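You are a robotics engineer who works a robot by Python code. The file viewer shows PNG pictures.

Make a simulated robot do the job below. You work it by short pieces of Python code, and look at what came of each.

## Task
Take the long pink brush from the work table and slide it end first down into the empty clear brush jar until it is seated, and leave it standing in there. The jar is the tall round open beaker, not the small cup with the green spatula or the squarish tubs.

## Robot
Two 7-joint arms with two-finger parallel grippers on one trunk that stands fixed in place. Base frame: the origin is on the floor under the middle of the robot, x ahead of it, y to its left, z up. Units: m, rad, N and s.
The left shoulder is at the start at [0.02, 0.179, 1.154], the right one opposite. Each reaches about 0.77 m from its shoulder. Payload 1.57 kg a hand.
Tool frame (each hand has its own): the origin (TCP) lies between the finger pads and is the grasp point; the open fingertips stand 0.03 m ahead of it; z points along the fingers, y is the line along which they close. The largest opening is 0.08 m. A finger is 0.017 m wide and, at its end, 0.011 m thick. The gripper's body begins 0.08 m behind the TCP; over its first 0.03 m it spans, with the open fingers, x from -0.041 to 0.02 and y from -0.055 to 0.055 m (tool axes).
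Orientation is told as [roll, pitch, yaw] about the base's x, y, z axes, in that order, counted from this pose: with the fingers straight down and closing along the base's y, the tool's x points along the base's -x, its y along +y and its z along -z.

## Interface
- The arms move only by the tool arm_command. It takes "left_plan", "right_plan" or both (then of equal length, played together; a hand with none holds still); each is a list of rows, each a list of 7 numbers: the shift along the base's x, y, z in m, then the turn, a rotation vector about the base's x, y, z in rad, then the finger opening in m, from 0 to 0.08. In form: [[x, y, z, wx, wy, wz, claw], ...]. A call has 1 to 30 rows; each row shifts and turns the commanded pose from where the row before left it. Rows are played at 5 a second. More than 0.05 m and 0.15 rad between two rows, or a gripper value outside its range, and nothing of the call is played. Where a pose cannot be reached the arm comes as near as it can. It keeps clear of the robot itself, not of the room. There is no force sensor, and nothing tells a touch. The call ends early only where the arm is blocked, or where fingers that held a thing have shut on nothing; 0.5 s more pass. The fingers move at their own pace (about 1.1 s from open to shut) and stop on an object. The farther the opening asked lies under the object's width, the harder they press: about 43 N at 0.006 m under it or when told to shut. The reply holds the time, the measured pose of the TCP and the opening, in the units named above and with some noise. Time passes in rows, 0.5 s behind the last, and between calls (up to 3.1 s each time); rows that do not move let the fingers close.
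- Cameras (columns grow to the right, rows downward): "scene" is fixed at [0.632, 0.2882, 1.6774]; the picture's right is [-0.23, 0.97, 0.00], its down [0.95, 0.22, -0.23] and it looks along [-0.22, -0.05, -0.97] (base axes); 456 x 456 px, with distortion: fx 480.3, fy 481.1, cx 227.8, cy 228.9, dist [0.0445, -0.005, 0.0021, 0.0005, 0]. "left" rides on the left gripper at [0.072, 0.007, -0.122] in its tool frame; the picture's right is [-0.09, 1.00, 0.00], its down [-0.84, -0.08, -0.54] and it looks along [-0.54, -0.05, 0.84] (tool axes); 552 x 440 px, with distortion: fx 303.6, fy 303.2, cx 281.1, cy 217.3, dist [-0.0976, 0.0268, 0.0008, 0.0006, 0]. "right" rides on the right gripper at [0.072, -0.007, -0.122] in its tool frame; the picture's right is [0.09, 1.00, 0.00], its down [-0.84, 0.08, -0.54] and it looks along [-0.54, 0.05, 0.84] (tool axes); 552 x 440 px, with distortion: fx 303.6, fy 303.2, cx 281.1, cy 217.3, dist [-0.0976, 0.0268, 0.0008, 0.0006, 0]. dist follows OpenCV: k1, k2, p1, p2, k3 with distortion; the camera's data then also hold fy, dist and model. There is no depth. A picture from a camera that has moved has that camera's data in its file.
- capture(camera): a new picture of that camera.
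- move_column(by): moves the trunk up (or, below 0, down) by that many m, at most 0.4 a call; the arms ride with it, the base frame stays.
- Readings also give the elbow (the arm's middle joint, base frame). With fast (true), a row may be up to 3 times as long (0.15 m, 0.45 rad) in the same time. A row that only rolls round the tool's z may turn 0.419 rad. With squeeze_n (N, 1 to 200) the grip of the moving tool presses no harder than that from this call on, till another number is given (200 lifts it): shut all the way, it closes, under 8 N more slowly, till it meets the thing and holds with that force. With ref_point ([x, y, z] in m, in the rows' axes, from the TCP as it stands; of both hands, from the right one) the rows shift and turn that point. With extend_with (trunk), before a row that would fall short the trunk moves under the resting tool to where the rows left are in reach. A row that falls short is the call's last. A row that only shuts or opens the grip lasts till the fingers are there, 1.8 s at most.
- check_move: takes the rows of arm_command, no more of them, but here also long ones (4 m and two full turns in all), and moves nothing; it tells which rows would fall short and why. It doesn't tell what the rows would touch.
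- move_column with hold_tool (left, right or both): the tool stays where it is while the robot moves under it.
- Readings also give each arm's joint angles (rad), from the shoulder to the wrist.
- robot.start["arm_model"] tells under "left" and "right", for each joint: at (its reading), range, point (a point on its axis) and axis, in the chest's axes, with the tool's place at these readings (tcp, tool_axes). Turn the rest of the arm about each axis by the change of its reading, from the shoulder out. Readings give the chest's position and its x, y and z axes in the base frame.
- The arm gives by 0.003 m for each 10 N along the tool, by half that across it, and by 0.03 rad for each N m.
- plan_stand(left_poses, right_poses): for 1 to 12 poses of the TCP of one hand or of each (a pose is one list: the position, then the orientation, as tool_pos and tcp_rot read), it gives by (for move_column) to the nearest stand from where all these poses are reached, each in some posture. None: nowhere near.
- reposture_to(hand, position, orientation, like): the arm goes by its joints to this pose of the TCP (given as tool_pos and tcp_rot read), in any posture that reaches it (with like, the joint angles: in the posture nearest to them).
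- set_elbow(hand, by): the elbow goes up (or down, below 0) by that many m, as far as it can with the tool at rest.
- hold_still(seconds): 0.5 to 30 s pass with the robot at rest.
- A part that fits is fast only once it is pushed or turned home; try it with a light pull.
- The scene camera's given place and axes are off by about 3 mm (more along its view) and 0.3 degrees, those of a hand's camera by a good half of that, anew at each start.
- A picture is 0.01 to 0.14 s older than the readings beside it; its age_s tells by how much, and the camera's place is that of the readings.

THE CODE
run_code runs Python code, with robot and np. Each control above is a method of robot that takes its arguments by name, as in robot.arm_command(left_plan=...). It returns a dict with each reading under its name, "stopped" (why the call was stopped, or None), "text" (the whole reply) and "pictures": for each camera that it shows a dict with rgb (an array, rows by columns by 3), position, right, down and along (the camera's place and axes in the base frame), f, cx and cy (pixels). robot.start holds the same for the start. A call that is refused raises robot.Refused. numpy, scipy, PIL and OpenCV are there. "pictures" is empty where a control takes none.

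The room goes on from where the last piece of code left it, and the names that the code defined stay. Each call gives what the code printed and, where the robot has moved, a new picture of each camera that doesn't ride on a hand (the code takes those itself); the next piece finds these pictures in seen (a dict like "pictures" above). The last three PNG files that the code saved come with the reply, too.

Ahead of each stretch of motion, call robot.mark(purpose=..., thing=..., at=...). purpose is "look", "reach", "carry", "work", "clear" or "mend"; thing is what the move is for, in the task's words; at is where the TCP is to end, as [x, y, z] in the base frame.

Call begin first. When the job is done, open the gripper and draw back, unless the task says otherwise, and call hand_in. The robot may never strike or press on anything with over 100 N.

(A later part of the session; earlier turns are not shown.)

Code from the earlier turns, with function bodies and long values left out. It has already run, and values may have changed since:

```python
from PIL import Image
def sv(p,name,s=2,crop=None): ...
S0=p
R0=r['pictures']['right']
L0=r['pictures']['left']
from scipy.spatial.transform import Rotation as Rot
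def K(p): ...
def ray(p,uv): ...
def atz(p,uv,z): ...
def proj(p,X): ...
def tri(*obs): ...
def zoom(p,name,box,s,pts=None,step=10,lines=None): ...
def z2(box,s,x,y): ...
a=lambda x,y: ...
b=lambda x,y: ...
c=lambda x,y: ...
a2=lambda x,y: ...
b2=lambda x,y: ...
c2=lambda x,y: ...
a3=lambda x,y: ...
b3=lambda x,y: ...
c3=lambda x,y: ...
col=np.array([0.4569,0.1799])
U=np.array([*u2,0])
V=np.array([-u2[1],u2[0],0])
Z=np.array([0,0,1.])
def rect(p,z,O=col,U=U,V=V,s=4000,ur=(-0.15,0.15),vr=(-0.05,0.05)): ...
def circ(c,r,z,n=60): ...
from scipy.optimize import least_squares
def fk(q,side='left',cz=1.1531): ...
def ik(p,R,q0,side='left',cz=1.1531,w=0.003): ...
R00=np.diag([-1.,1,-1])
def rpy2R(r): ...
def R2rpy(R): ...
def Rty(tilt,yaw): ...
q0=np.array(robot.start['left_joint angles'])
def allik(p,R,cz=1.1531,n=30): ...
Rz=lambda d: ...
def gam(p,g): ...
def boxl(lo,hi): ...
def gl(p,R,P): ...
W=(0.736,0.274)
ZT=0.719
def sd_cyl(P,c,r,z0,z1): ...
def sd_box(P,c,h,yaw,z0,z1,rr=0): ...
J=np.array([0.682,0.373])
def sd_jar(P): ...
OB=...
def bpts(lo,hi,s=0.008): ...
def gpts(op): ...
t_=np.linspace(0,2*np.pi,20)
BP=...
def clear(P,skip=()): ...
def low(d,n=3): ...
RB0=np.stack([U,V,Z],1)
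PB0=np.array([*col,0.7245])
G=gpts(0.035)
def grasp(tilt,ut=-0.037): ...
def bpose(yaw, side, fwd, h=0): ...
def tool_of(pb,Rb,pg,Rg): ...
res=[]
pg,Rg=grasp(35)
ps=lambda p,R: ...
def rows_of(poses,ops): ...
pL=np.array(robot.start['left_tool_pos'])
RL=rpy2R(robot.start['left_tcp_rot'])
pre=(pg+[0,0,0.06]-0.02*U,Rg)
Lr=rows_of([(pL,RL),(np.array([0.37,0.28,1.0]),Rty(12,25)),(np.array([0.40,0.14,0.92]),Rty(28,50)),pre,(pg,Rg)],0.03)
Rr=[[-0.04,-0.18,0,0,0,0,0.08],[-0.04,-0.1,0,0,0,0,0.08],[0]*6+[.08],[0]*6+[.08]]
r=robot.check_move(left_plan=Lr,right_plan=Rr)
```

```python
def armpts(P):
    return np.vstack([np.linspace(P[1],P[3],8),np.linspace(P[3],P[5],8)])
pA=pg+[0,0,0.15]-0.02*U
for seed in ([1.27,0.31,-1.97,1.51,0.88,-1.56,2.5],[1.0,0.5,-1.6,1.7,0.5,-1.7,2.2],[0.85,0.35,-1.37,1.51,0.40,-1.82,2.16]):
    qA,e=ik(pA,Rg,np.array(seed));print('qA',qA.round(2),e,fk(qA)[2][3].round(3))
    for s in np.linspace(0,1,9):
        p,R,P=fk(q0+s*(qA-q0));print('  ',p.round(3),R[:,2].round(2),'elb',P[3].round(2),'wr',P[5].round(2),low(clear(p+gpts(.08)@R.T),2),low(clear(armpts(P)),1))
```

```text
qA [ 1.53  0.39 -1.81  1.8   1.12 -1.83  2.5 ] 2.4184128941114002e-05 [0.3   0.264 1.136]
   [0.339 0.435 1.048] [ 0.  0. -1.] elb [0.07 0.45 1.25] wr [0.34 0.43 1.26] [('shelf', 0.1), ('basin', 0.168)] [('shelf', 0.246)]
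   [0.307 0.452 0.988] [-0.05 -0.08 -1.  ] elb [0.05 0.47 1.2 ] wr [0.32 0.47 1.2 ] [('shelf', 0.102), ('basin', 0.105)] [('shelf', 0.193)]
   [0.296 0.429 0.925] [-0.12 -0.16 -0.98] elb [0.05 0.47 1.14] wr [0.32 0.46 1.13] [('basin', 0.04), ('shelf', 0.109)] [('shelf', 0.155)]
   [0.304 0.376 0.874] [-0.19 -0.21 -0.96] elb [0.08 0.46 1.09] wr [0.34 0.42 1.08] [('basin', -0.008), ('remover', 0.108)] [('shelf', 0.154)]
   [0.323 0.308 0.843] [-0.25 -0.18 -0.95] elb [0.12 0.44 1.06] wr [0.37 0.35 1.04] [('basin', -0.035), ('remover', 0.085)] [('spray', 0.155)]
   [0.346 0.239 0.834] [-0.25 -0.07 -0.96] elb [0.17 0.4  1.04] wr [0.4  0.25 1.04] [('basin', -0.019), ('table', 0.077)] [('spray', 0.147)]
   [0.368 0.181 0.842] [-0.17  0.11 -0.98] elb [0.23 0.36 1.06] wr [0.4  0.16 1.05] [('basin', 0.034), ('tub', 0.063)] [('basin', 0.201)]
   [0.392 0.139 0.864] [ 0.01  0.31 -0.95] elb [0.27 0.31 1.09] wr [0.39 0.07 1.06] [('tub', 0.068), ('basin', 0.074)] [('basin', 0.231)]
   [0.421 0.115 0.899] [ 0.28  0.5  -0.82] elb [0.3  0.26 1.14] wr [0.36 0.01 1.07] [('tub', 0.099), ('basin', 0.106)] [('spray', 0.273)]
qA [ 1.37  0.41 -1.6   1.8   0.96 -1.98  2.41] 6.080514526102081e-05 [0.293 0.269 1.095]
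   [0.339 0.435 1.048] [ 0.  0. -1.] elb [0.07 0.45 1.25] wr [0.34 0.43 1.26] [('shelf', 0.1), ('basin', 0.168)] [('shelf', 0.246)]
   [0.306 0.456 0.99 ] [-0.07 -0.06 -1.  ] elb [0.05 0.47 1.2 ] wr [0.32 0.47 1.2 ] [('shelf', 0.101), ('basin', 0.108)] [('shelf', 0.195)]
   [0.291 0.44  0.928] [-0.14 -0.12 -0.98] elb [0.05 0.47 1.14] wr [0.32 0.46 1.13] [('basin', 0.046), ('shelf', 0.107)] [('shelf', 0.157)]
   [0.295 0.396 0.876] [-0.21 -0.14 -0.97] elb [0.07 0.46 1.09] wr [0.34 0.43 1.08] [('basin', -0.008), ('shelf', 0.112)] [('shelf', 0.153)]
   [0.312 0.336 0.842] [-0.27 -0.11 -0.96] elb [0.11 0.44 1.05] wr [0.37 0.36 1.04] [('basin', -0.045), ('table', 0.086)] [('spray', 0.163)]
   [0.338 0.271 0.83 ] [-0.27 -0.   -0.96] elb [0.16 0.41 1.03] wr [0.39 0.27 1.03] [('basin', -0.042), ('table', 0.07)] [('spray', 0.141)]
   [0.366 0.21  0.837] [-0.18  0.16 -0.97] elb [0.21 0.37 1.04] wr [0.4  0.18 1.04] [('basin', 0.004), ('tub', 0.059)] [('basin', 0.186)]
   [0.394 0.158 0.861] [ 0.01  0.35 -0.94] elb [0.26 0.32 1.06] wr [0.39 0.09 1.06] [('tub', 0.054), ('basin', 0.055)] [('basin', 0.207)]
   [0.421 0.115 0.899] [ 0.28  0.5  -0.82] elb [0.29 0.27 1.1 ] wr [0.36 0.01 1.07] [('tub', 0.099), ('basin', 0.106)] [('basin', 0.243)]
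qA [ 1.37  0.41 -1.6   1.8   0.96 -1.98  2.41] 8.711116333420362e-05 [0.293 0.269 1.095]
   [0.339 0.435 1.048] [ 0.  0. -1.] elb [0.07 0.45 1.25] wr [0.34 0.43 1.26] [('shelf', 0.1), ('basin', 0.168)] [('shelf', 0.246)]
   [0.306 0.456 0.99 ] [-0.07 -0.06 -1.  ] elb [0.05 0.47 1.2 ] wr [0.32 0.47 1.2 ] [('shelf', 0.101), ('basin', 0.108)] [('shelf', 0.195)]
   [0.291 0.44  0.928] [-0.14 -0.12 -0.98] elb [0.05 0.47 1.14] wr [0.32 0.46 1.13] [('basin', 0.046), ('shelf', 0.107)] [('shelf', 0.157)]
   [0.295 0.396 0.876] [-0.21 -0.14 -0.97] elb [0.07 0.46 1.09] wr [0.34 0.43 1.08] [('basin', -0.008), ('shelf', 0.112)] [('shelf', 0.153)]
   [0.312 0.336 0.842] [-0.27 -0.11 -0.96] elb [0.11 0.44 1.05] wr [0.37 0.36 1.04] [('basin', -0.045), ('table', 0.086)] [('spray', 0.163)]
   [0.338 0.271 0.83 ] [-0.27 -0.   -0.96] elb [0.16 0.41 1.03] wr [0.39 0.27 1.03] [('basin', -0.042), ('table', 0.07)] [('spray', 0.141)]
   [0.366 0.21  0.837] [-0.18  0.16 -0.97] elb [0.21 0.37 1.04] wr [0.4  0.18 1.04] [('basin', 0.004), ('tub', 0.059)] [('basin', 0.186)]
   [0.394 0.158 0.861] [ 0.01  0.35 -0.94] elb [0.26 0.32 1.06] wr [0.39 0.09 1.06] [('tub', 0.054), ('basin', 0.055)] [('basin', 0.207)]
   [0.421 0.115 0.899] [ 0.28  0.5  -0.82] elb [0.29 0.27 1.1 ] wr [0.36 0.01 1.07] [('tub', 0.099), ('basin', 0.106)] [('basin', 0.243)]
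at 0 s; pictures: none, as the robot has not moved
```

```python
G8=gpts(.08)
for z,tl,yw in ((0.96,35,61),(0.96,20,55),(0.99,20,55),(0.99,30,61),(0.99,10,45)):
  pA=np.array([0.415,0.125,z]);RA=Rty(tl,yw)
  for seed in ([1.4,0.45,-1.7,1.8,1.0,-1.8,2.3],[1.9,0.4,-2.0,1.8,1.5,-1.5,2.5],[2.2,0.3,-2.3,1.8,1.7,-1.2,2.5]):
    qA,e=ik(pA,RA,np.array(seed));cl=[];zs=[]
    for s in np.linspace(0,1,15):
        p,R,P=fk(q0+s*(qA-q0));cl+=low(clear(p+G8@R.T),1);zs.append(p[2])
    print(z,tl,yw,'qA',qA.round(2),round(e,4),fk(qA)[2][3].round(3),min(cl,key=lambda x:x[1]),round(min(zs),3))
```

```text
0.96 35 61 qA [ 1.58  0.45 -1.66  1.9   1.18 -1.98  2.44] 0.0 [0.294 0.282 1.154] ('basin', -0.004) 0.876
0.96 35 61 qA [ 1.94  0.35 -2.08  1.9   1.44 -1.61  2.54] 0.0 [0.288 0.256 1.243] ('basin', -0.002) 0.885
0.96 35 61 qA [ 2.18  0.17 -2.38  1.9   1.65 -1.3   2.55] 0.0 [0.269 0.209 1.303] ('basin', -0.003) 0.892
0.96 20 55 qA [ 1.52  0.59 -1.5   1.9   1.27 -1.85  2.22] 0.0 [0.277 0.318 1.143] ('basin', 0.013) 0.896
0.96 20 55 qA [ 1.93  0.53 -2.    1.9   1.52 -1.48  2.29] 0.0 [0.272 0.304 1.235] ('basin', 0.012) 0.904
0.96 20 55 qA [ 2.18  0.38 -2.32  1.9   1.71 -1.19  2.28] 0.0 [0.26  0.268 1.296] ('basin', 0.01) 0.908
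0.99 20 55 qA [ 1.57  0.59 -1.46  1.9   1.33 -1.9   2.21] 0.0 [0.278 0.317 1.157] ('basin', 0.029) 0.913
0.99 20 55 qA [ 1.98  0.54 -1.95  1.9   1.58 -1.53  2.25] 0.0 [0.266 0.306 1.248] ('basin', 0.027) 0.92
0.99 20 55 qA [ 2.23  0.4  -2.28  1.9   1.77 -1.25  2.22] 0.0 [0.25  0.273 1.308] ('basin', 0.024) 0.923
0.99 30 61 qA [ 1.63  0.5  -1.57  1.89  1.27 -1.98  2.39] 0.0 [0.289 0.293 1.168] ('basin', 0.02) 0.901
0.99 30 61 qA [ 2.    0.42 -2.01  1.89  1.53 -1.62  2.45] 0.0 [0.277 0.274 1.257] ('basin', 0.019) 0.908
0.99 30 61 qA [ 2.24  0.26 -2.32  1.89  1.73 -1.31  2.43] 0.0 [0.256 0.234 1.317] ('basin', 0.016) 0.913
0.99 10 45 qA [ 1.55  0.66 -1.39  1.86  1.44 -1.8   1.95] 0.0 [0.267 0.336 1.152] ('basin', 0.036) 0.925
0.99 10 45 qA [ 1.94  0.64 -1.89  1.86  1.66 -1.47  1.96] 0.0 [0.256 0.331 1.234] ('basin', 0.034) 0.929
0.99 10 45 qA [ 2.18  0.53 -2.21  1.86  1.84 -1.23  1.92] 0.0 [0.245 0.308 1.29 ] ('basin', 0.031) 0.931
at 0 s; pictures: none, as the robot has not moved
```

```python
pA=pg+[0,0,0.15]-0.02*U
for w1 in ([0.335,0.42,0.98],[0.335,0.42,0.95],[0.32,0.43,0.95],[0.31,0.42,0.94],[0.34,0.38,0.95],[0.31,0.38,0.95],[0.30,0.44,0.94]):
    Lr=rows_of([(pL,RL),(np.array(w1),Rty(0,8)),(np.array([0.36,0.28,0.935]),Rty(12,35)),(pA,Rg),(pg,Rg)],0.03)
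    Rr=[[-0.03,-0.12,0,0,0,0,0.08],[-0.03,-0.12,0,0,0,0,0.08],[-0.01,-0.04,0,0,0,0,.08],[0]*6+[.08]]
    print(w1,robot.check_move(left_plan=Lr,right_plan=Rr)['text'])
```

```text
[0.335, 0.42, 0.98] left hand would fall short: row 3, 4 (row 3: joint 1, 2 at its end (1 is at the shoulder); short by 0.069 m and 0.227 rad; another posture of the arm reaches the last pose; with extend_with the robot looks for a place from which the rows are in reach)
[0.335, 0.42, 0.95] left hand would fall short: row 3, 4 (row 3: joint 1, 2 at its end (1 is at the shoulder); short by 0.069 m and 0.227 rad; another posture of the arm reaches the last pose; with extend_with the robot looks for a place from which the rows are in reach)
[0.32, 0.43, 0.95] left hand would fall short: row 3, 4 (row 3: joint 1, 2 at its end (1 is at the shoulder); short by 0.069 m and 0.227 rad; another posture of the arm reaches the last pose; with extend_with the robot looks for a place from which the rows are in reach)
[0.31, 0.42, 0.94] every row is in reach
[0.34, 0.38, 0.95] left hand would fall short: row 3, 4 (row 3: joint 1, 2 at its end (1 is at the shoulder); short by 0.069 m and 0.227 rad; another posture of the arm reaches the last pose; with extend_with the robot looks for a place from which the rows are in reach)
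[0.31, 0.38, 0.95] left hand would fall short: row 3, 4 (row 3: joint 1, 2 at its end (1 is at the shoulder); short by 0.069 m and 0.227 rad; another posture of the arm reaches the last pose; with extend_with the robot looks for a place from which the rows are in reach)
[0.3, 0.44, 0.94] every row is in reach
at 0 s; pictures: scene
```

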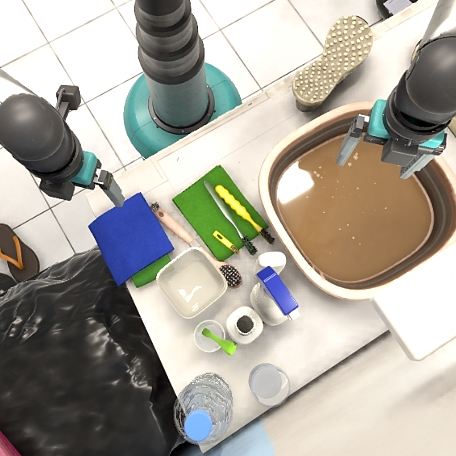

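```python
from scipy.interpolate import PchipInterpolator, CubicSpline
from scipy.spatial.transform import RotationSpline, Slerp
def smooth(way,n,ease=0.5,L=0.25):
    P=np.array([w[0] for w in way]);Rs=Rot.from_matrix(np.array([w[1] for w in way]))
    d=np.hypot(np.linalg.norm(np.diff(P,axis=0),axis=1),L*(Rs[1:]*Rs[:-1].inv()).magnitude())
    t=np.r_[0,np.cumsum(d)];t/=t[-1]
    s=np.linspace(0,1,n+1);s=np.clip(s-ease*np.sin(2*np.pi*s)/(2*np.pi),0,1)
    pp=PchipInterpolator(t,P)(s);rr=(RotationSpline(t,Rs) if len(way)>2 else Slerp(t,Rs))(s).as_matrix()
    return list(zip(pp,rr))
def lim(rows): 
    r=np.array(rows);return np.linalg.norm(r[:,:3],axis=1).max().round(3),np.linalg.norm(r[:,3:6],axis=1).max().round(3)
pA=pg+[0,0,0.135]-0.008*U
n=20
path=smooth([(pL,RL),(np.array([0.312,0.438,0.98]),Rty(0,3)),(np.array([0.303,0.42,0.94]),Rty(0,8)),(np.array([0.35,0.28,0.93]),Rty(12,35)),(pA,Rg)],n)
ops=np.r_[np.full(9,0.08),np.linspace(0.08,0.028,n-8)]
Lr=rows_of(path,ops)
pR=np.array(robot.start['right_tool_pos'])
pathR=smooth([(pR,R00),(np.array([0.385,-0.25,0.99]),R00)],12);pathR+=[pathR[-1]]*(n-12)
Rr=rows_of(pathR,0.08)
print(lim(Lr),lim(Rr),robot.check_move(left_plan=Lr,right_plan=Rr)['text'])
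for p,R in path[::2]: print(p.round(3),low(clear(p+G8@R.T),2))
pts=[]
for z in (0.83,0.85,0.87):
    pts.append((proj(L0,[atz(S0,np.array(uv)/2.5,z) for uv in [(690,340),(660,395),(646,450),(655,510),(680,570),(725,645),(780,703),(840,738),(900,748)]]),{0.83:'lime',0.85:'red',0.87:'blue'}[z]))
zoom(L0,'a.png',(80,0,400,280),3,step=40,lines=pts)
```

```text
(np.float64(0.036), np.float64(0.117)) (np.float64(0.036), np.float64(0.0)) every row is in reach
[0.338 0.435 1.049] [('shelf', 0.101), ('basin', 0.169)]
[0.326 0.437 1.02 ] [('shelf', 0.107), ('basin', 0.14)]
[0.313 0.438 0.985] [('basin', 0.105), ('shelf', 0.116)]
[0.303 0.42  0.94 ] [('basin', 0.06), ('shelf', 0.136)]
[0.313 0.376 0.935] [('basin', 0.055), ('remover', 0.129)]
[0.337 0.312 0.932] [('basin', 0.052), ('remover', 0.107)]
[0.361 0.254 0.926] [('basin', 0.045), ('remover', 0.106)]
[0.383 0.206 0.914] [('basin', 0.036), ('tub', 0.101)]
[0.402 0.169 0.902] [('basin', 0.053), ('tub', 0.089)]
[0.416 0.144 0.892] [('basin', 0.075), ('tub', 0.084)]
[0.427 0.125 0.884] [('tub', 0.08), ('basin', 0.095)]
at 0 s; pictures: scene, a.png
```

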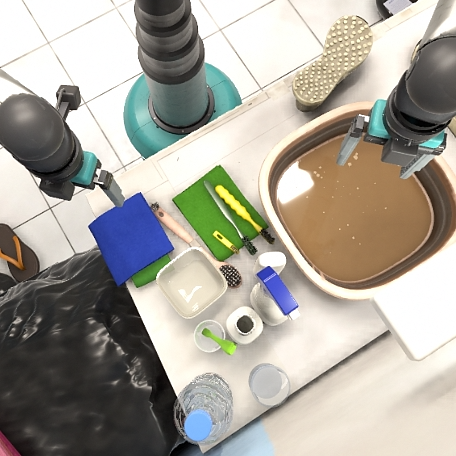

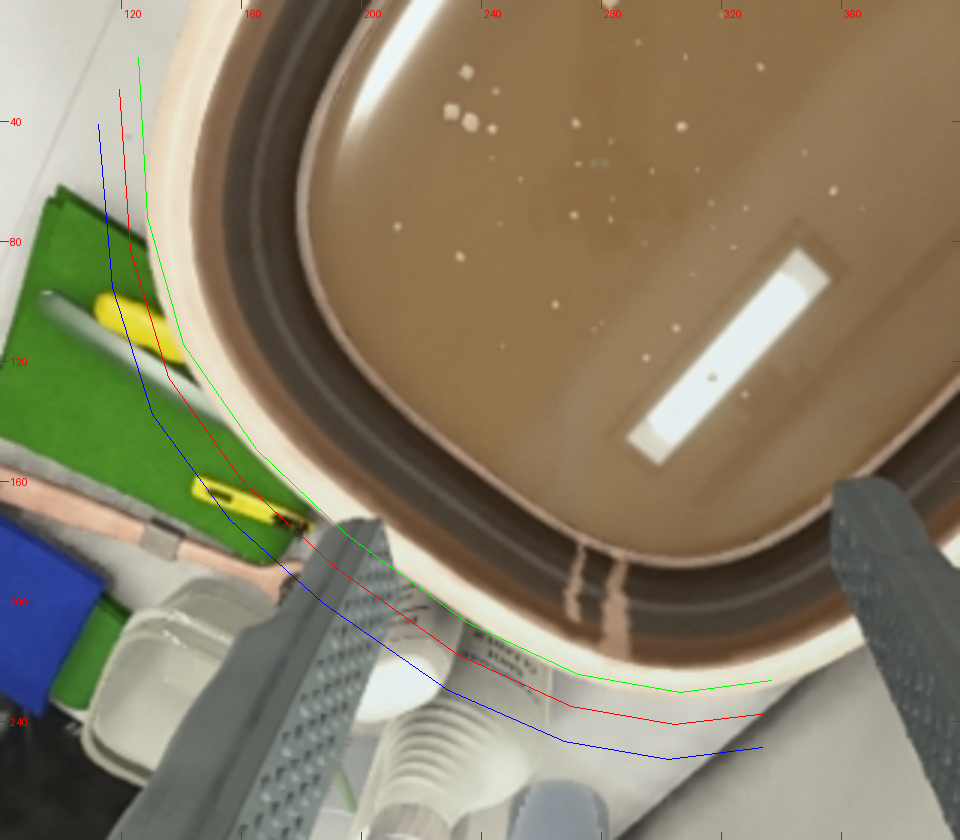

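```python
def Raxis(tilt,head,roll): return Rty(tilt,head)@Rz(roll)
dz=np.array([0,0,0.07])
for yaw,side in ((45,0),(40,4),(35,8)):
    pI,RI=tool_of(*bpose(yaw,side,0,0),pg,Rg);pH,RH=tool_of(*bpose(yaw,0,0,0.125),pg,Rg)
    way=[(pA,Rg),(pg+dz,Rg),(pg+dz+[0,0,0.1]+0.018*V,Rg),(np.array([0.44,0.16,0.97])+dz,Raxis(40,58,50)),(np.array([0.49,0.20,1.06])+dz,Raxis(48,52,120)),(np.array([0.58,0.28,1.10])+dz,Raxis(55,yaw+2,172)),(pH+dz+[-0.006,-0.006,0.04],RH),(pH+dz,RH),(pI+dz,RI)]
    rr=rows_of(way,0.02)
    print(yaw,side,pI.round(3),pH.round(3),robot.check_move(left_plan=Lr+rr,right_plan=Rr+[[0]*6+[.08]]*len(rr))['text'])
```

```text
45 0 [0.666 0.357 0.9  ] [0.666 0.357 1.025] every row is in reach
40 4 [0.67  0.352 0.9  ] [0.664 0.358 1.025] every row is in reach
35 8 [0.672 0.347 0.898] [0.663 0.36  1.025] every row is in reach
at 0 s; pictures: scene
```

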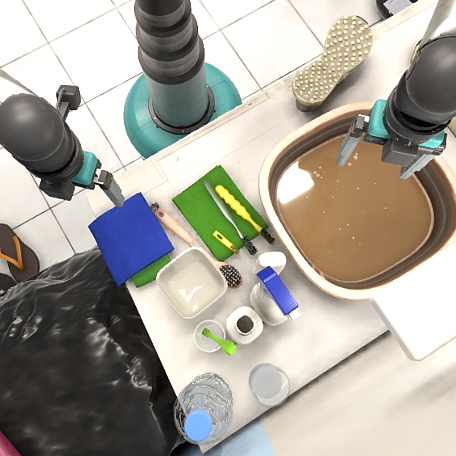

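```python
robot.mark(purpose='reach',thing='long pink brush',at=[float(x) for x in pg])
r=robot.arm_command(left_plan=Lr,right_plan=Rr);print(r['text'])
cmd=(pA.copy(),Rg.copy())
L1=robot.capture(camera='left')['pictures']['left'];r1=r
sv(L1,'left.png')
Image.fromarray(rect(L1,0.728)).save('a.png')
```

```text
time: 4.4
left_tool_pos: [0.4289, 0.1257, 0.883]
left_tcp_rot: [0.001, -0.616, 1.068]
left_opening: 0.0279
left_joint angles: [1.232, 0.428, -1.494, 1.777, 0.813, -2.011, 2.304]
left_elbow: [0.2831, 0.2723, 1.0658]
right_tool_pos: [0.3859, -0.2498, 0.9889]
right_tcp_rot: [0.001, 0.0, -0.001]
right_opening: 0.08
right_joint angles: [1.471, 1.07, -1.288, 1.887, -1.557, 1.772, -2.33]
right_elbow: [0.1874, -0.4243, 1.1462]
left joints allow a turn about the tool's z of: [5.585, -0.698]
right joints allow a turn about the tool's z of: [5.236, -0.524]
trunk travel left (down, up): [-0.207, 0.363]
chest position: [-0.0001, -0.0003, 1.1533]
chest axes: [[1.0, 0.0, -0.0001], [0.0, 1.0, 0.0001], [0.0001, -0.0001, 1.0]]
at 4 s; pictures: scene, left.png, a.png
```

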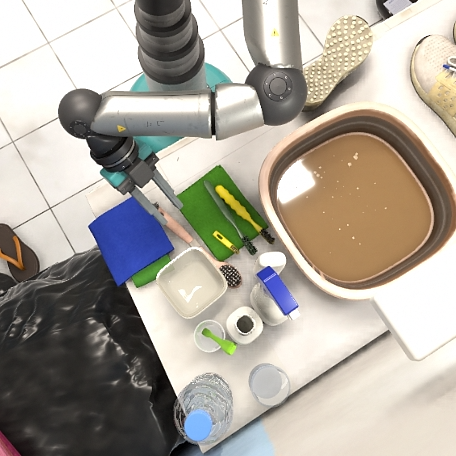

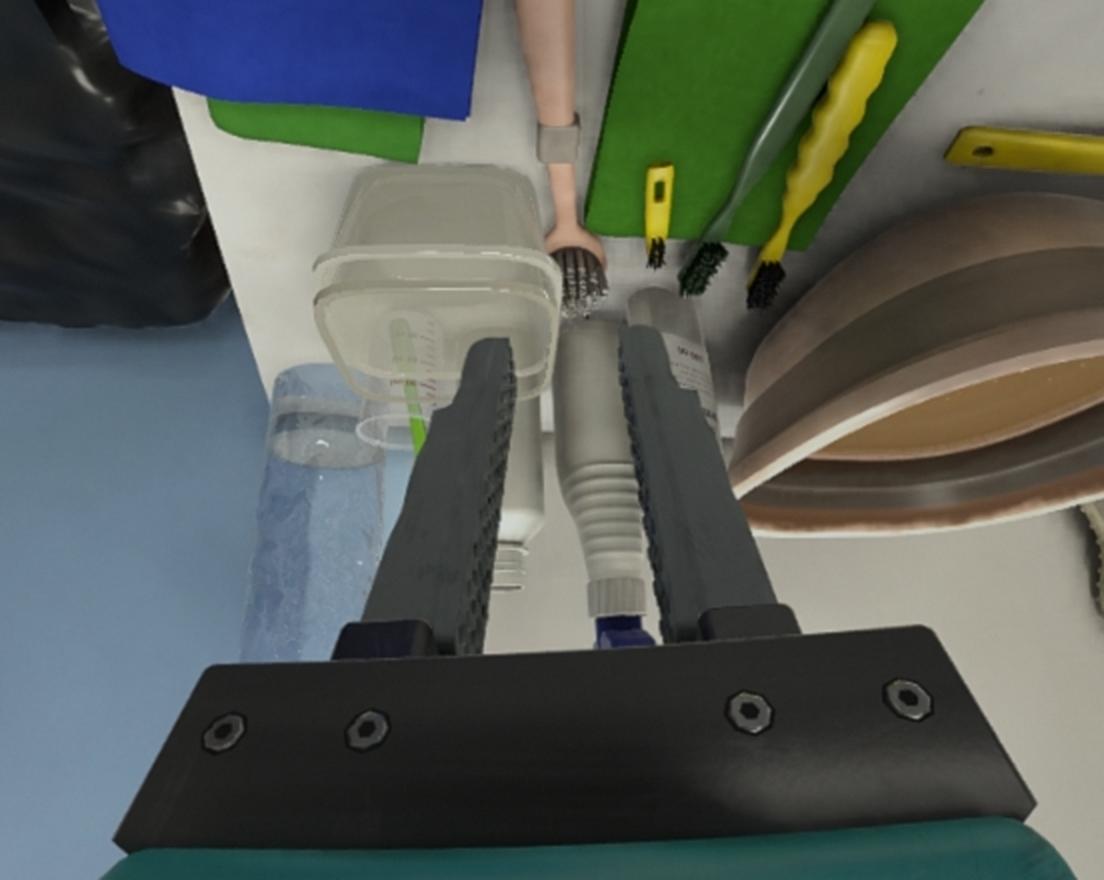

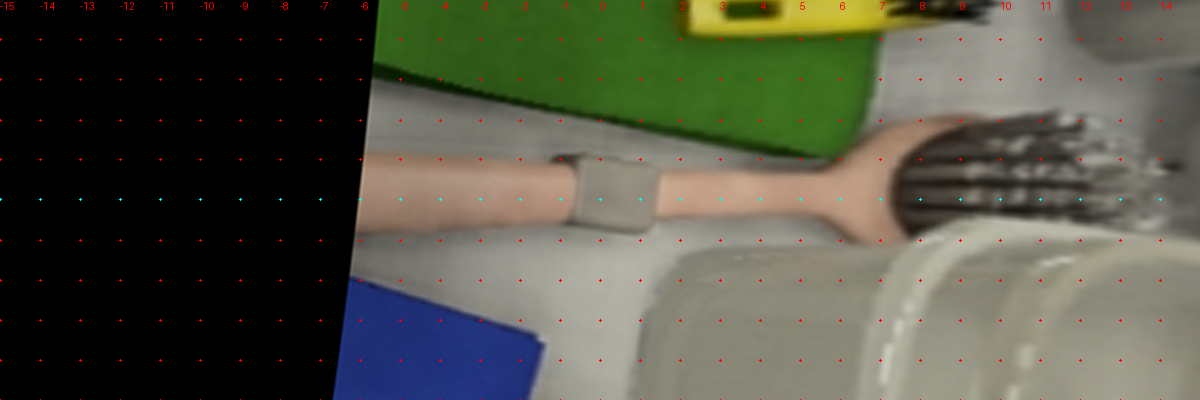

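```python
r=robot.move_column(by=-0.07);print(r['text'])
cmd=(pA-[0,0,0.07],Rg.copy())
L2=robot.capture(camera='left')['pictures']['left'];r2=r
sv(L2,'left.png')
zoom(L1,'a.png',(210,20,360,160),7)
zoom(L2,'b.png',(190,70,380,240),6)
```

```text
time: 5.8
left_tool_pos: [0.4289, 0.125, 0.8142]
left_tcp_rot: [-0.001, -0.613, 1.065]
left_opening: 0.0279
left_joint angles: [1.237, 0.431, -1.494, 1.782, 0.82, -2.011, 2.306]
left_elbow: [0.2823, 0.2748, 0.9938]
right_tool_pos: [0.3857, -0.2501, 0.921]
right_tcp_rot: [0.001, -0.002, -0.001]
right_opening: 0.08
right_joint angles: [1.482, 1.07, -1.295, 1.885, -1.552, 1.772, -2.33]
right_elbow: [0.1804, -0.4215, 1.0765]
trunk travel left (down, up): [-0.137, 0.433]
chest position: [-0.0001, -0.0007, 1.083]
chest axes: [[1.0, 0.0, 0.0001], [0.0, 1.0, 0.0], [-0.0001, 0.0, 1.0]]
at 6 s; pictures: scene, left.png, a.png, b.png
```

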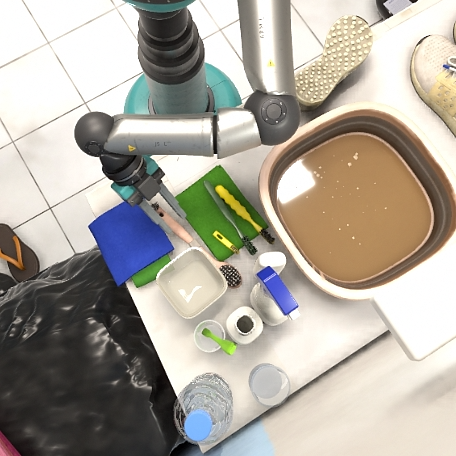

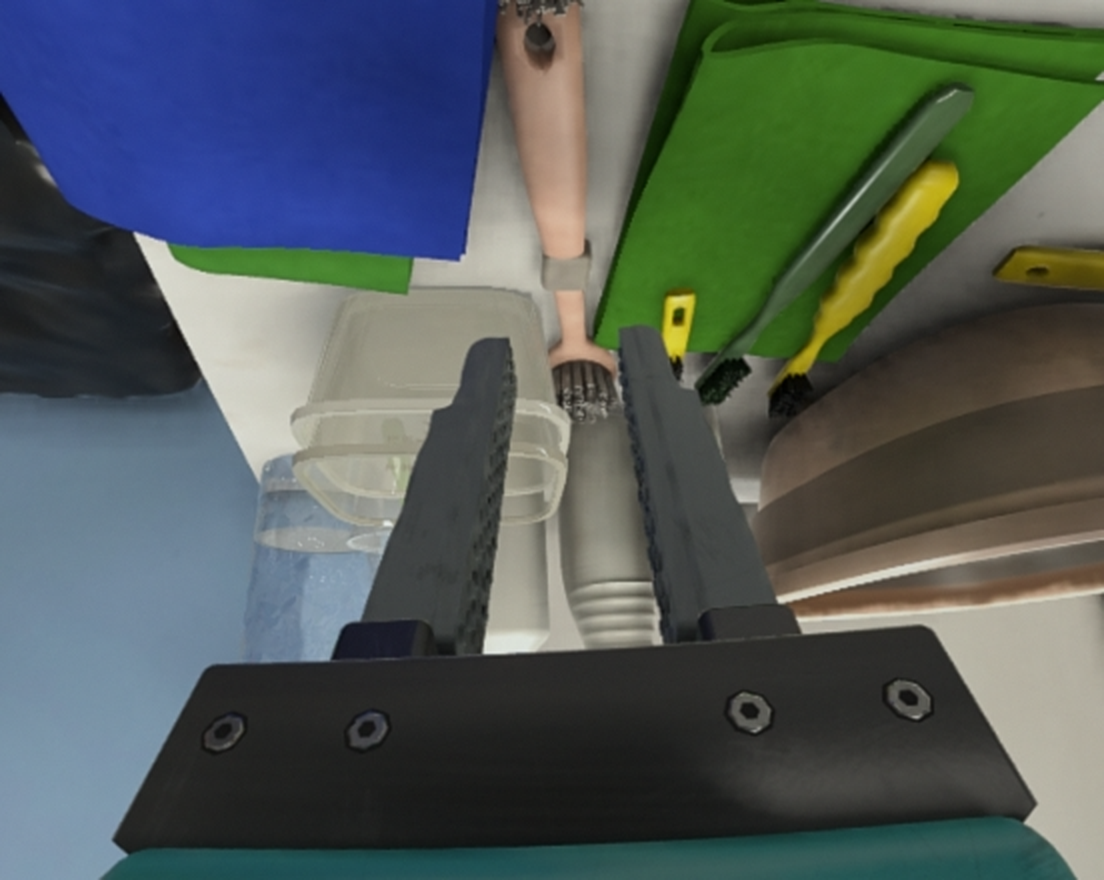

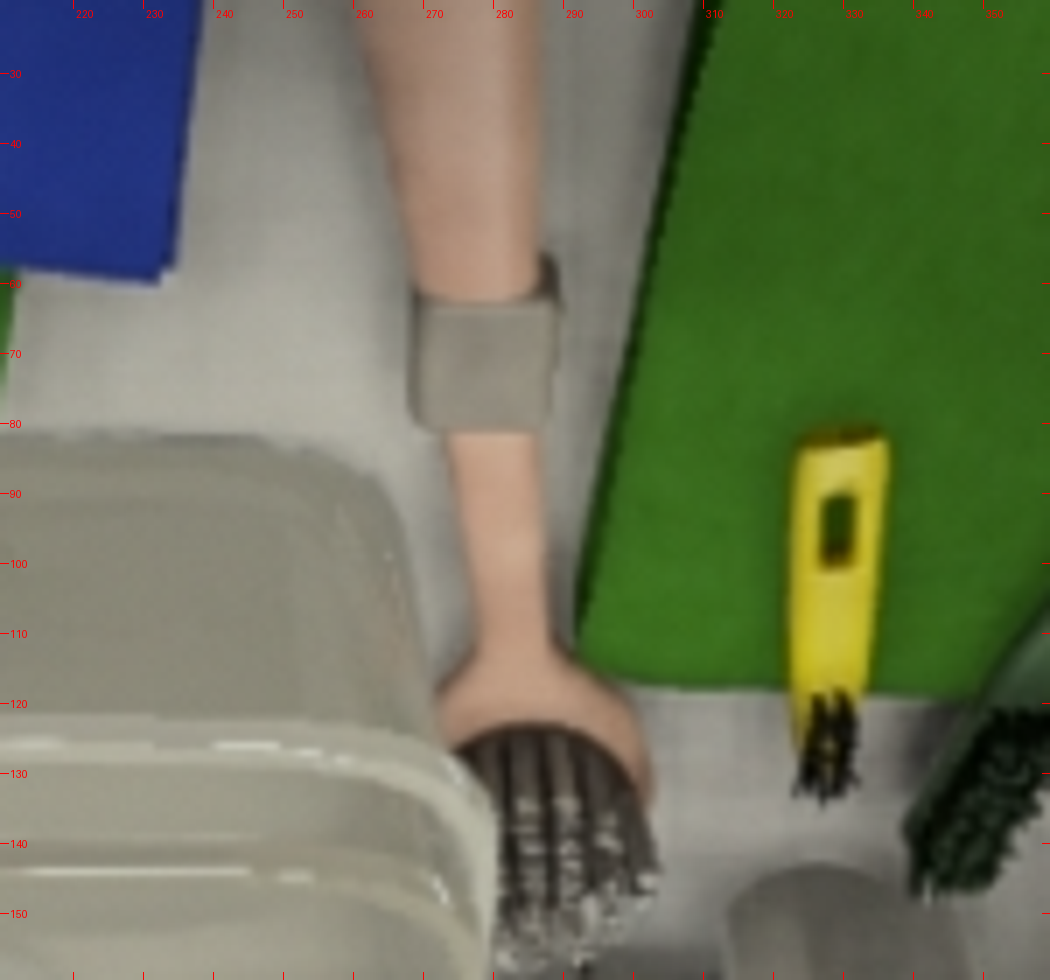

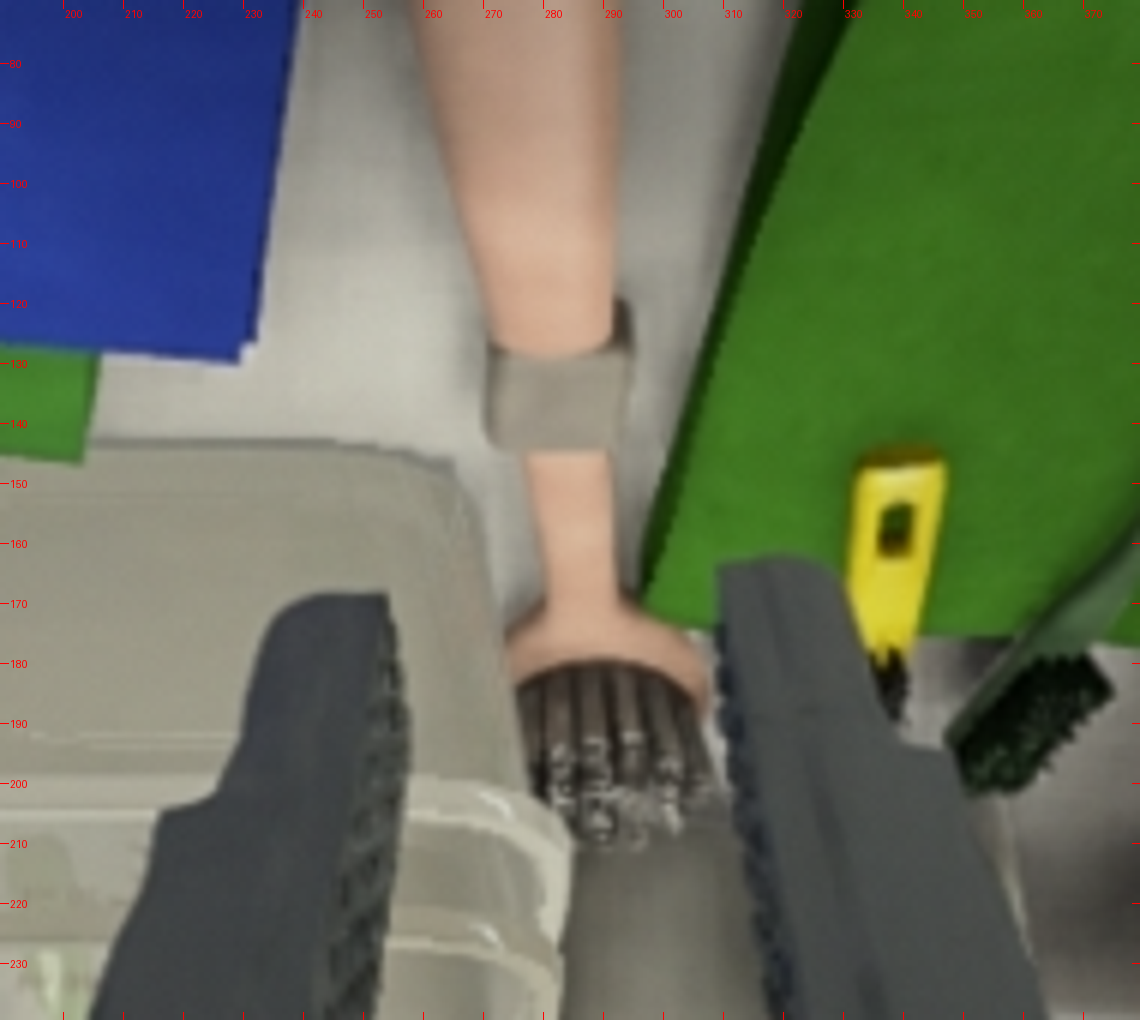

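```python
d=lambda x,y:(L1,z2((210,20),7,x,y)); e=lambda x,y:(L2,z2((190,70),6,x,y))
for P_,nm in ((S0,'s'),(R0,'r'),(L0,'l'),(L1,'l'),(L2,'l')): P_['cam']=nm
F={'hole':[a(248,276),b(265,299),c(279,243),(L2,(540/2-.25,45/2-.25))],
'collar':[a(520,514),b(610,582),c(620,366),d(485,369),e(558,404)],
'blue':[a(353,549),b(425,660),c(509,456),d(162,284),e(240,364)],
'blue2':[a(84,97),b(14,60),c(32,155)],
'yhole':[a(717,455),b(873,487),c(740,268),d(838,532),e(897,530)],
'white':[a2(641,40),b2(840,606)],
'spat':[a2(540,235),b2(462,590)],
'jar':[a2(843,535),b2(695,718),c2(578,752)],
'sp1':[a3(487,281),c3(228,895)],'sp2':[a3(375,353),c3(160,960)],
'g2':[b(417,826),a(358,713),(L1,(417/2-.25,164/2-.25)),e(83,465)],
'ytuft':[a(838,557),b(1013,606),c(886,328),d(827,745)],
'neck':[b(650,613),c(660,381),d(492,432),e(567,452)]}
def adj(p,x):
    B=np.stack([p['right'],p['down'],p['along']],1);B2=B@Rot.from_rotvec(x[3:]).as_matrix()
    q=dict(p);q['position']=np.array(p['position'])+B@x[:3];q['right'],q['down'],q['along']=B2.T;return q
ks=list(F);X0=np.array([tri(*F[k])[0] for k in ks])
ci={'s':0,'r':1,'l':2};sig=np.array([[.003,.003,.005,.005,.005,.005],[.0018]*3+[.003]*3,[.0018]*3+[.003]*3])
pics=[L0,L1,L2];sp=np.array([.0004]*3+[.0012]*3)
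p2_=np.array(r2['left_tool_pos']);R2_=rpy2R(r2['left_tcp_rot'])
ft=[(p2_+R2_@[0.0085,-0.014,0.03],e(388,594)[1]),(p2_+R2_@[0.0085,0.014,0.03],e(717,565)[1])]
print([(proj(L2,X)[0].round(1),np.round(uv,1)) for X,uv in ft])
def res_(x):
    C=x[:18].reshape(3,6);N=x[18:36].reshape(3,6);X=x[36:].reshape(-1,3);o=[(C/sig).ravel(),(N/sp).ravel()]
    for k,Xk in zip(ks,X):
        for p,uv in F[k]:
            nz=[N[i] for i,q in enumerate(pics) if q is p]
            o.append((proj(adj(p,C[ci[p['cam']]]+(nz[0] if nz else 0)),Xk)[0]-uv)/0.5)
    for Xk,uv in ft: o.append((proj(adj(L2,C[2]),Xk)[0]-uv)/[0.8,5])
    return np.concatenate(o)
s=least_squares(res_,np.r_[np.zeros(36),X0.ravel()],loss='soft_l1',x_scale=0.001)
CAL=s.x[:18].reshape(3,6);print(CAL.round(4),s.x[18:36].round(4),np.abs(s.fun).max())
for k,X,X_ in zip(ks,s.x[36:].reshape(-1,3),X0): print(k,X.round(4),X_,'uv',((X[:2]-col)@U[:2]).round(4),((X[:2]-col)@V[:2]).round(4))
A=lambda p:adj(p,CAL[ci[p['cam']]])
print('collar bottom',tri((A(L1),d(553,256)[1]),(A(L2),e(626,299)[1]),(A(L0),c(604,314)[1])))
print('collar top',tri((A(L1),d(558,303)[1]),(A(L2),e(631,349)[1]),(A(L0),c(598,328)[1])))
print('yellow hole under basin',tri((A(L1),(984/2-.25,151/2-.25)),(A(L2),(1037/2-.25,271/2-.25))))
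Image.fromarray(np.vstack([rect(A(L2),0.726),rect(A(L2),0.736),rect(A(R0),0.726)])).save('a.png')
```

```text
[(array([249. , 163.7]), array([254.2, 168.5])), (array([301.1, 159.2]), array([309. , 163.7]))]
[[ 0.0002 -0.0017  0.0016  0.0018 -0.0009 -0.0035]
 [-0.0011  0.0007  0.0013 -0.0004 -0.0024  0.0002]
 [-0.0029  0.     -0.001  -0.0022  0.0013 -0.0013]] [ 0.0001  0.0002  0.     -0.0012  0.0002 -0.0002  0.     -0.0004 -0.0002
  0.0013  0.0002 -0.0002  0.0002  0.0002  0.0001 -0.0004  0.0002  0.0003] 3.595089987651434
hole [0.4119 0.0964 0.7329] [0.4114 0.0982 0.73  ] uv -0.0948 -0.0007
collar [0.457  0.178  0.7323] [0.4564 0.1805 0.7304] uv -0.0016 -0.001
blue [0.4763 0.1408 0.74  ] [0.4758 0.1432 0.738 ] uv -0.025 -0.0358
blue2 [0.3776 0.0442 0.7393] [0.3772 0.0451 0.7354] uv -0.1571 0.0043
yhole [0.4313 0.2234 0.7378] [0.4306 0.226  0.7361] uv 0.0258 0.0434
white [0.5943 0.3073 0.8904] [0.5957 0.3095 0.8899] uv 0.1777 -0.0592
spat [0.6362 0.2963 0.8457] [0.6378 0.2986 0.8449] uv 0.1882 -0.1013
jar [0.6795 0.3722 0.8299] [0.6811 0.3746 0.8278] uv 0.2757 -0.1028
sp1 [0.5032 0.322  0.9494] [0.5056 0.3231 0.9451] uv 0.1468 0.0277
sp2 [0.5192 0.3061 0.9476] [0.5217 0.3071 0.9433] uv 0.1406 0.006
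g2 [0.5133 0.1507 0.7319] [0.5141 0.1537 0.7287] uv 0.0015 -0.0634
ytuft [0.45   0.259  0.7413] [0.4497 0.2615 0.7398] uv 0.066 0.0441
neck [0.4623 0.1879 0.7317] [0.4609 0.1905 0.7306] uv 0.0096 -0.0009
collar bottom (array([0.4443, 0.1746, 0.7244]), [array([ 0.2, -1.6]), array([0.5, 0.9]), array([0.2, 0.5])])
collar top (array([0.445 , 0.1757, 0.7313]), [array([ 0. , -1.4]), array([0.3, 1.1]), array([0.2, 0.2])])
yellow hole under basin (array([0.2936, 0.3006, 0.7261]), [array([ 0.2, -0.1]), array([-0.2,  0.1])])
at 6 s; pictures: a.png
```

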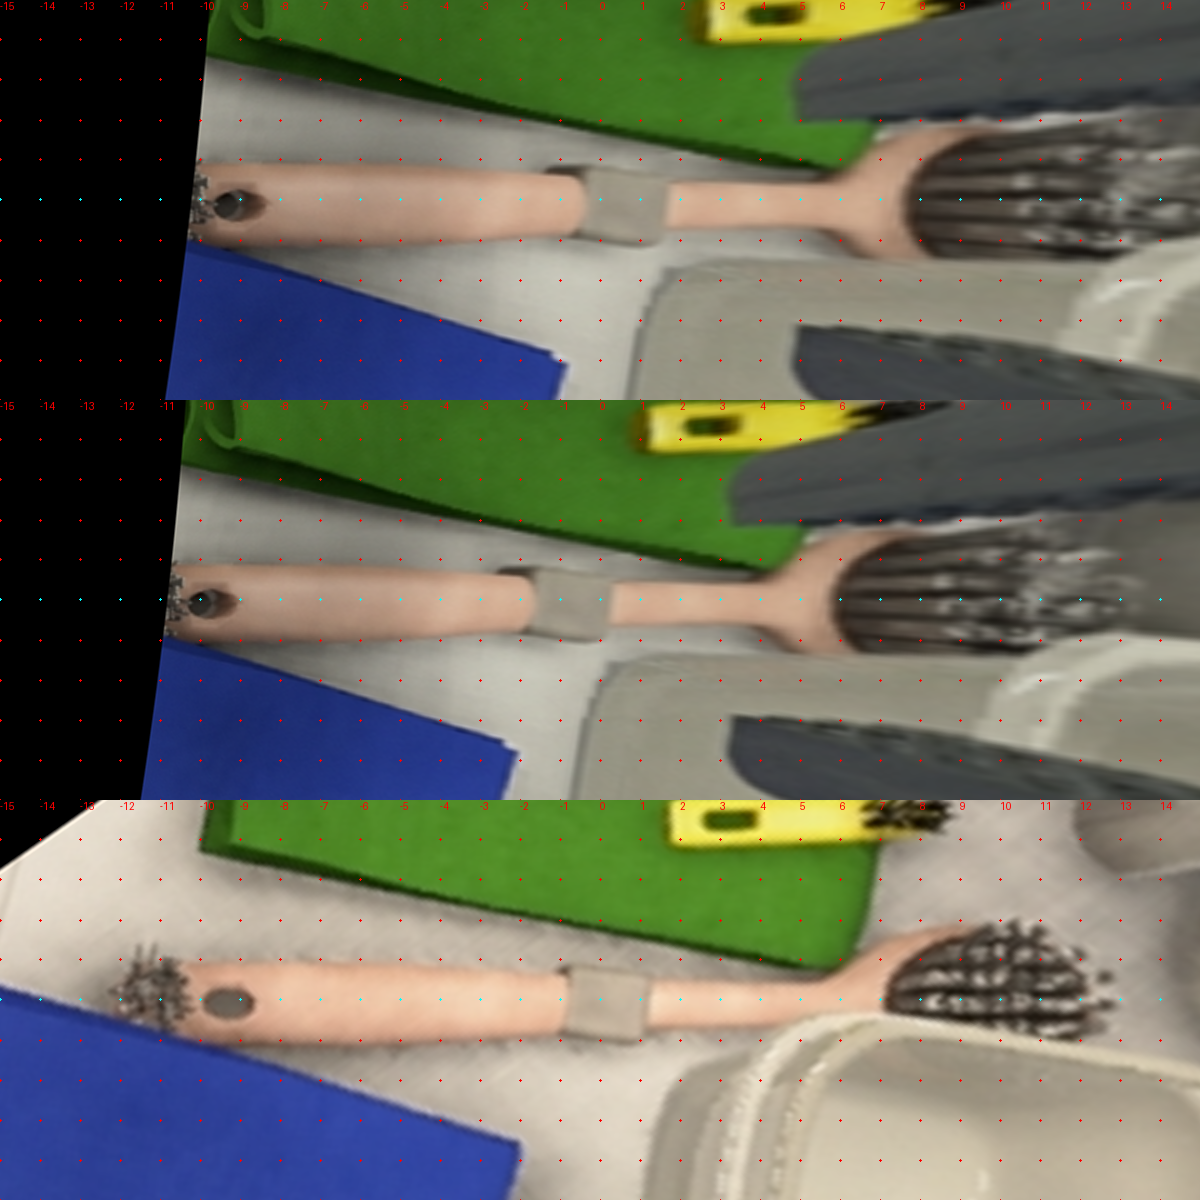

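```python
for P_ in (L2,A(L2)):
    ys=[]
    for uv in [(224,733),(367,731),(749,712),(908,699)]:
        o,dd=ray(P_,np.array(uv)/2-.25);o=R2_.T@(o-p2_);dd=R2_.T@dd;ys.append((o+dd*(0.02-o[0])/dd[0]).round(4))
    print(ys)
ZT=0.7215
tipg=np.array([*col,0.7262])-0.038*U-0.0012*V
pg=tipg-0.03*Rg[:,2];print(pg)
def go(way,n,op,ease=0.5,**kw):
    global cmd
    path=smooth([cmd]+way,n,ease);rows=rows_of(path,op)
    r=robot.arm_command(left_plan=rows,**kw);cmd=path[-1]
    print('stopped',r['stopped'],'t',r['time'],'pos',r['left_tool_pos'],'err',(np.array(r['left_tool_pos'])-cmd[0]).round(4),Rot.from_matrix(rpy2R(r['left_tcp_rot'])@cmd[1].T).as_rotvec().round(3),'open',r['left_opening'],'q',r['left_joint angles'],'elbow',r['left_elbow'],'chest',r['chest position'])
    return r
def cap():
    p=robot.capture(camera='left')['pictures']['left'];p['cam']='l';return p
r3=go([(pg+[0,0,0.017],Rg)],4,0.025)
L3=cap();sv(L3,'left.png');zoom(L3,'b.png',(200,90,370,260),6)
Image.fromarray(np.vstack([rect(A(L3),0.727),rect(A(L3),0.739)])).save('a.png')
```

```text
[array([ 0.02  , -0.0283, -0.0912]), array([ 0.02  , -0.014 , -0.0912]), array([ 0.02  ,  0.0208, -0.0913]), array([ 0.02  ,  0.0352, -0.0913])]
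[array([ 0.02  , -0.0316, -0.0917]), array([ 0.02  , -0.0171, -0.0918]), array([ 0.02  ,  0.0182, -0.0918]), array([ 0.02  ,  0.0328, -0.0918])]
[0.43142741 0.13090563 0.75077456]
stopped None t 7.1 pos [0.4325, 0.1306, 0.7648] err [ 0.0011 -0.0003 -0.003 ] [ 0.001 -0.002 -0.005] open 0.0251 q [1.25, 0.424, -1.665, 1.7, 0.826, -1.84, 2.367] elbow [0.2817, 0.2714, 0.995] chest [-0.0001, 0.0001, 1.0853]
at 7 s; pictures: scene, left.png, b.png, a.png
```

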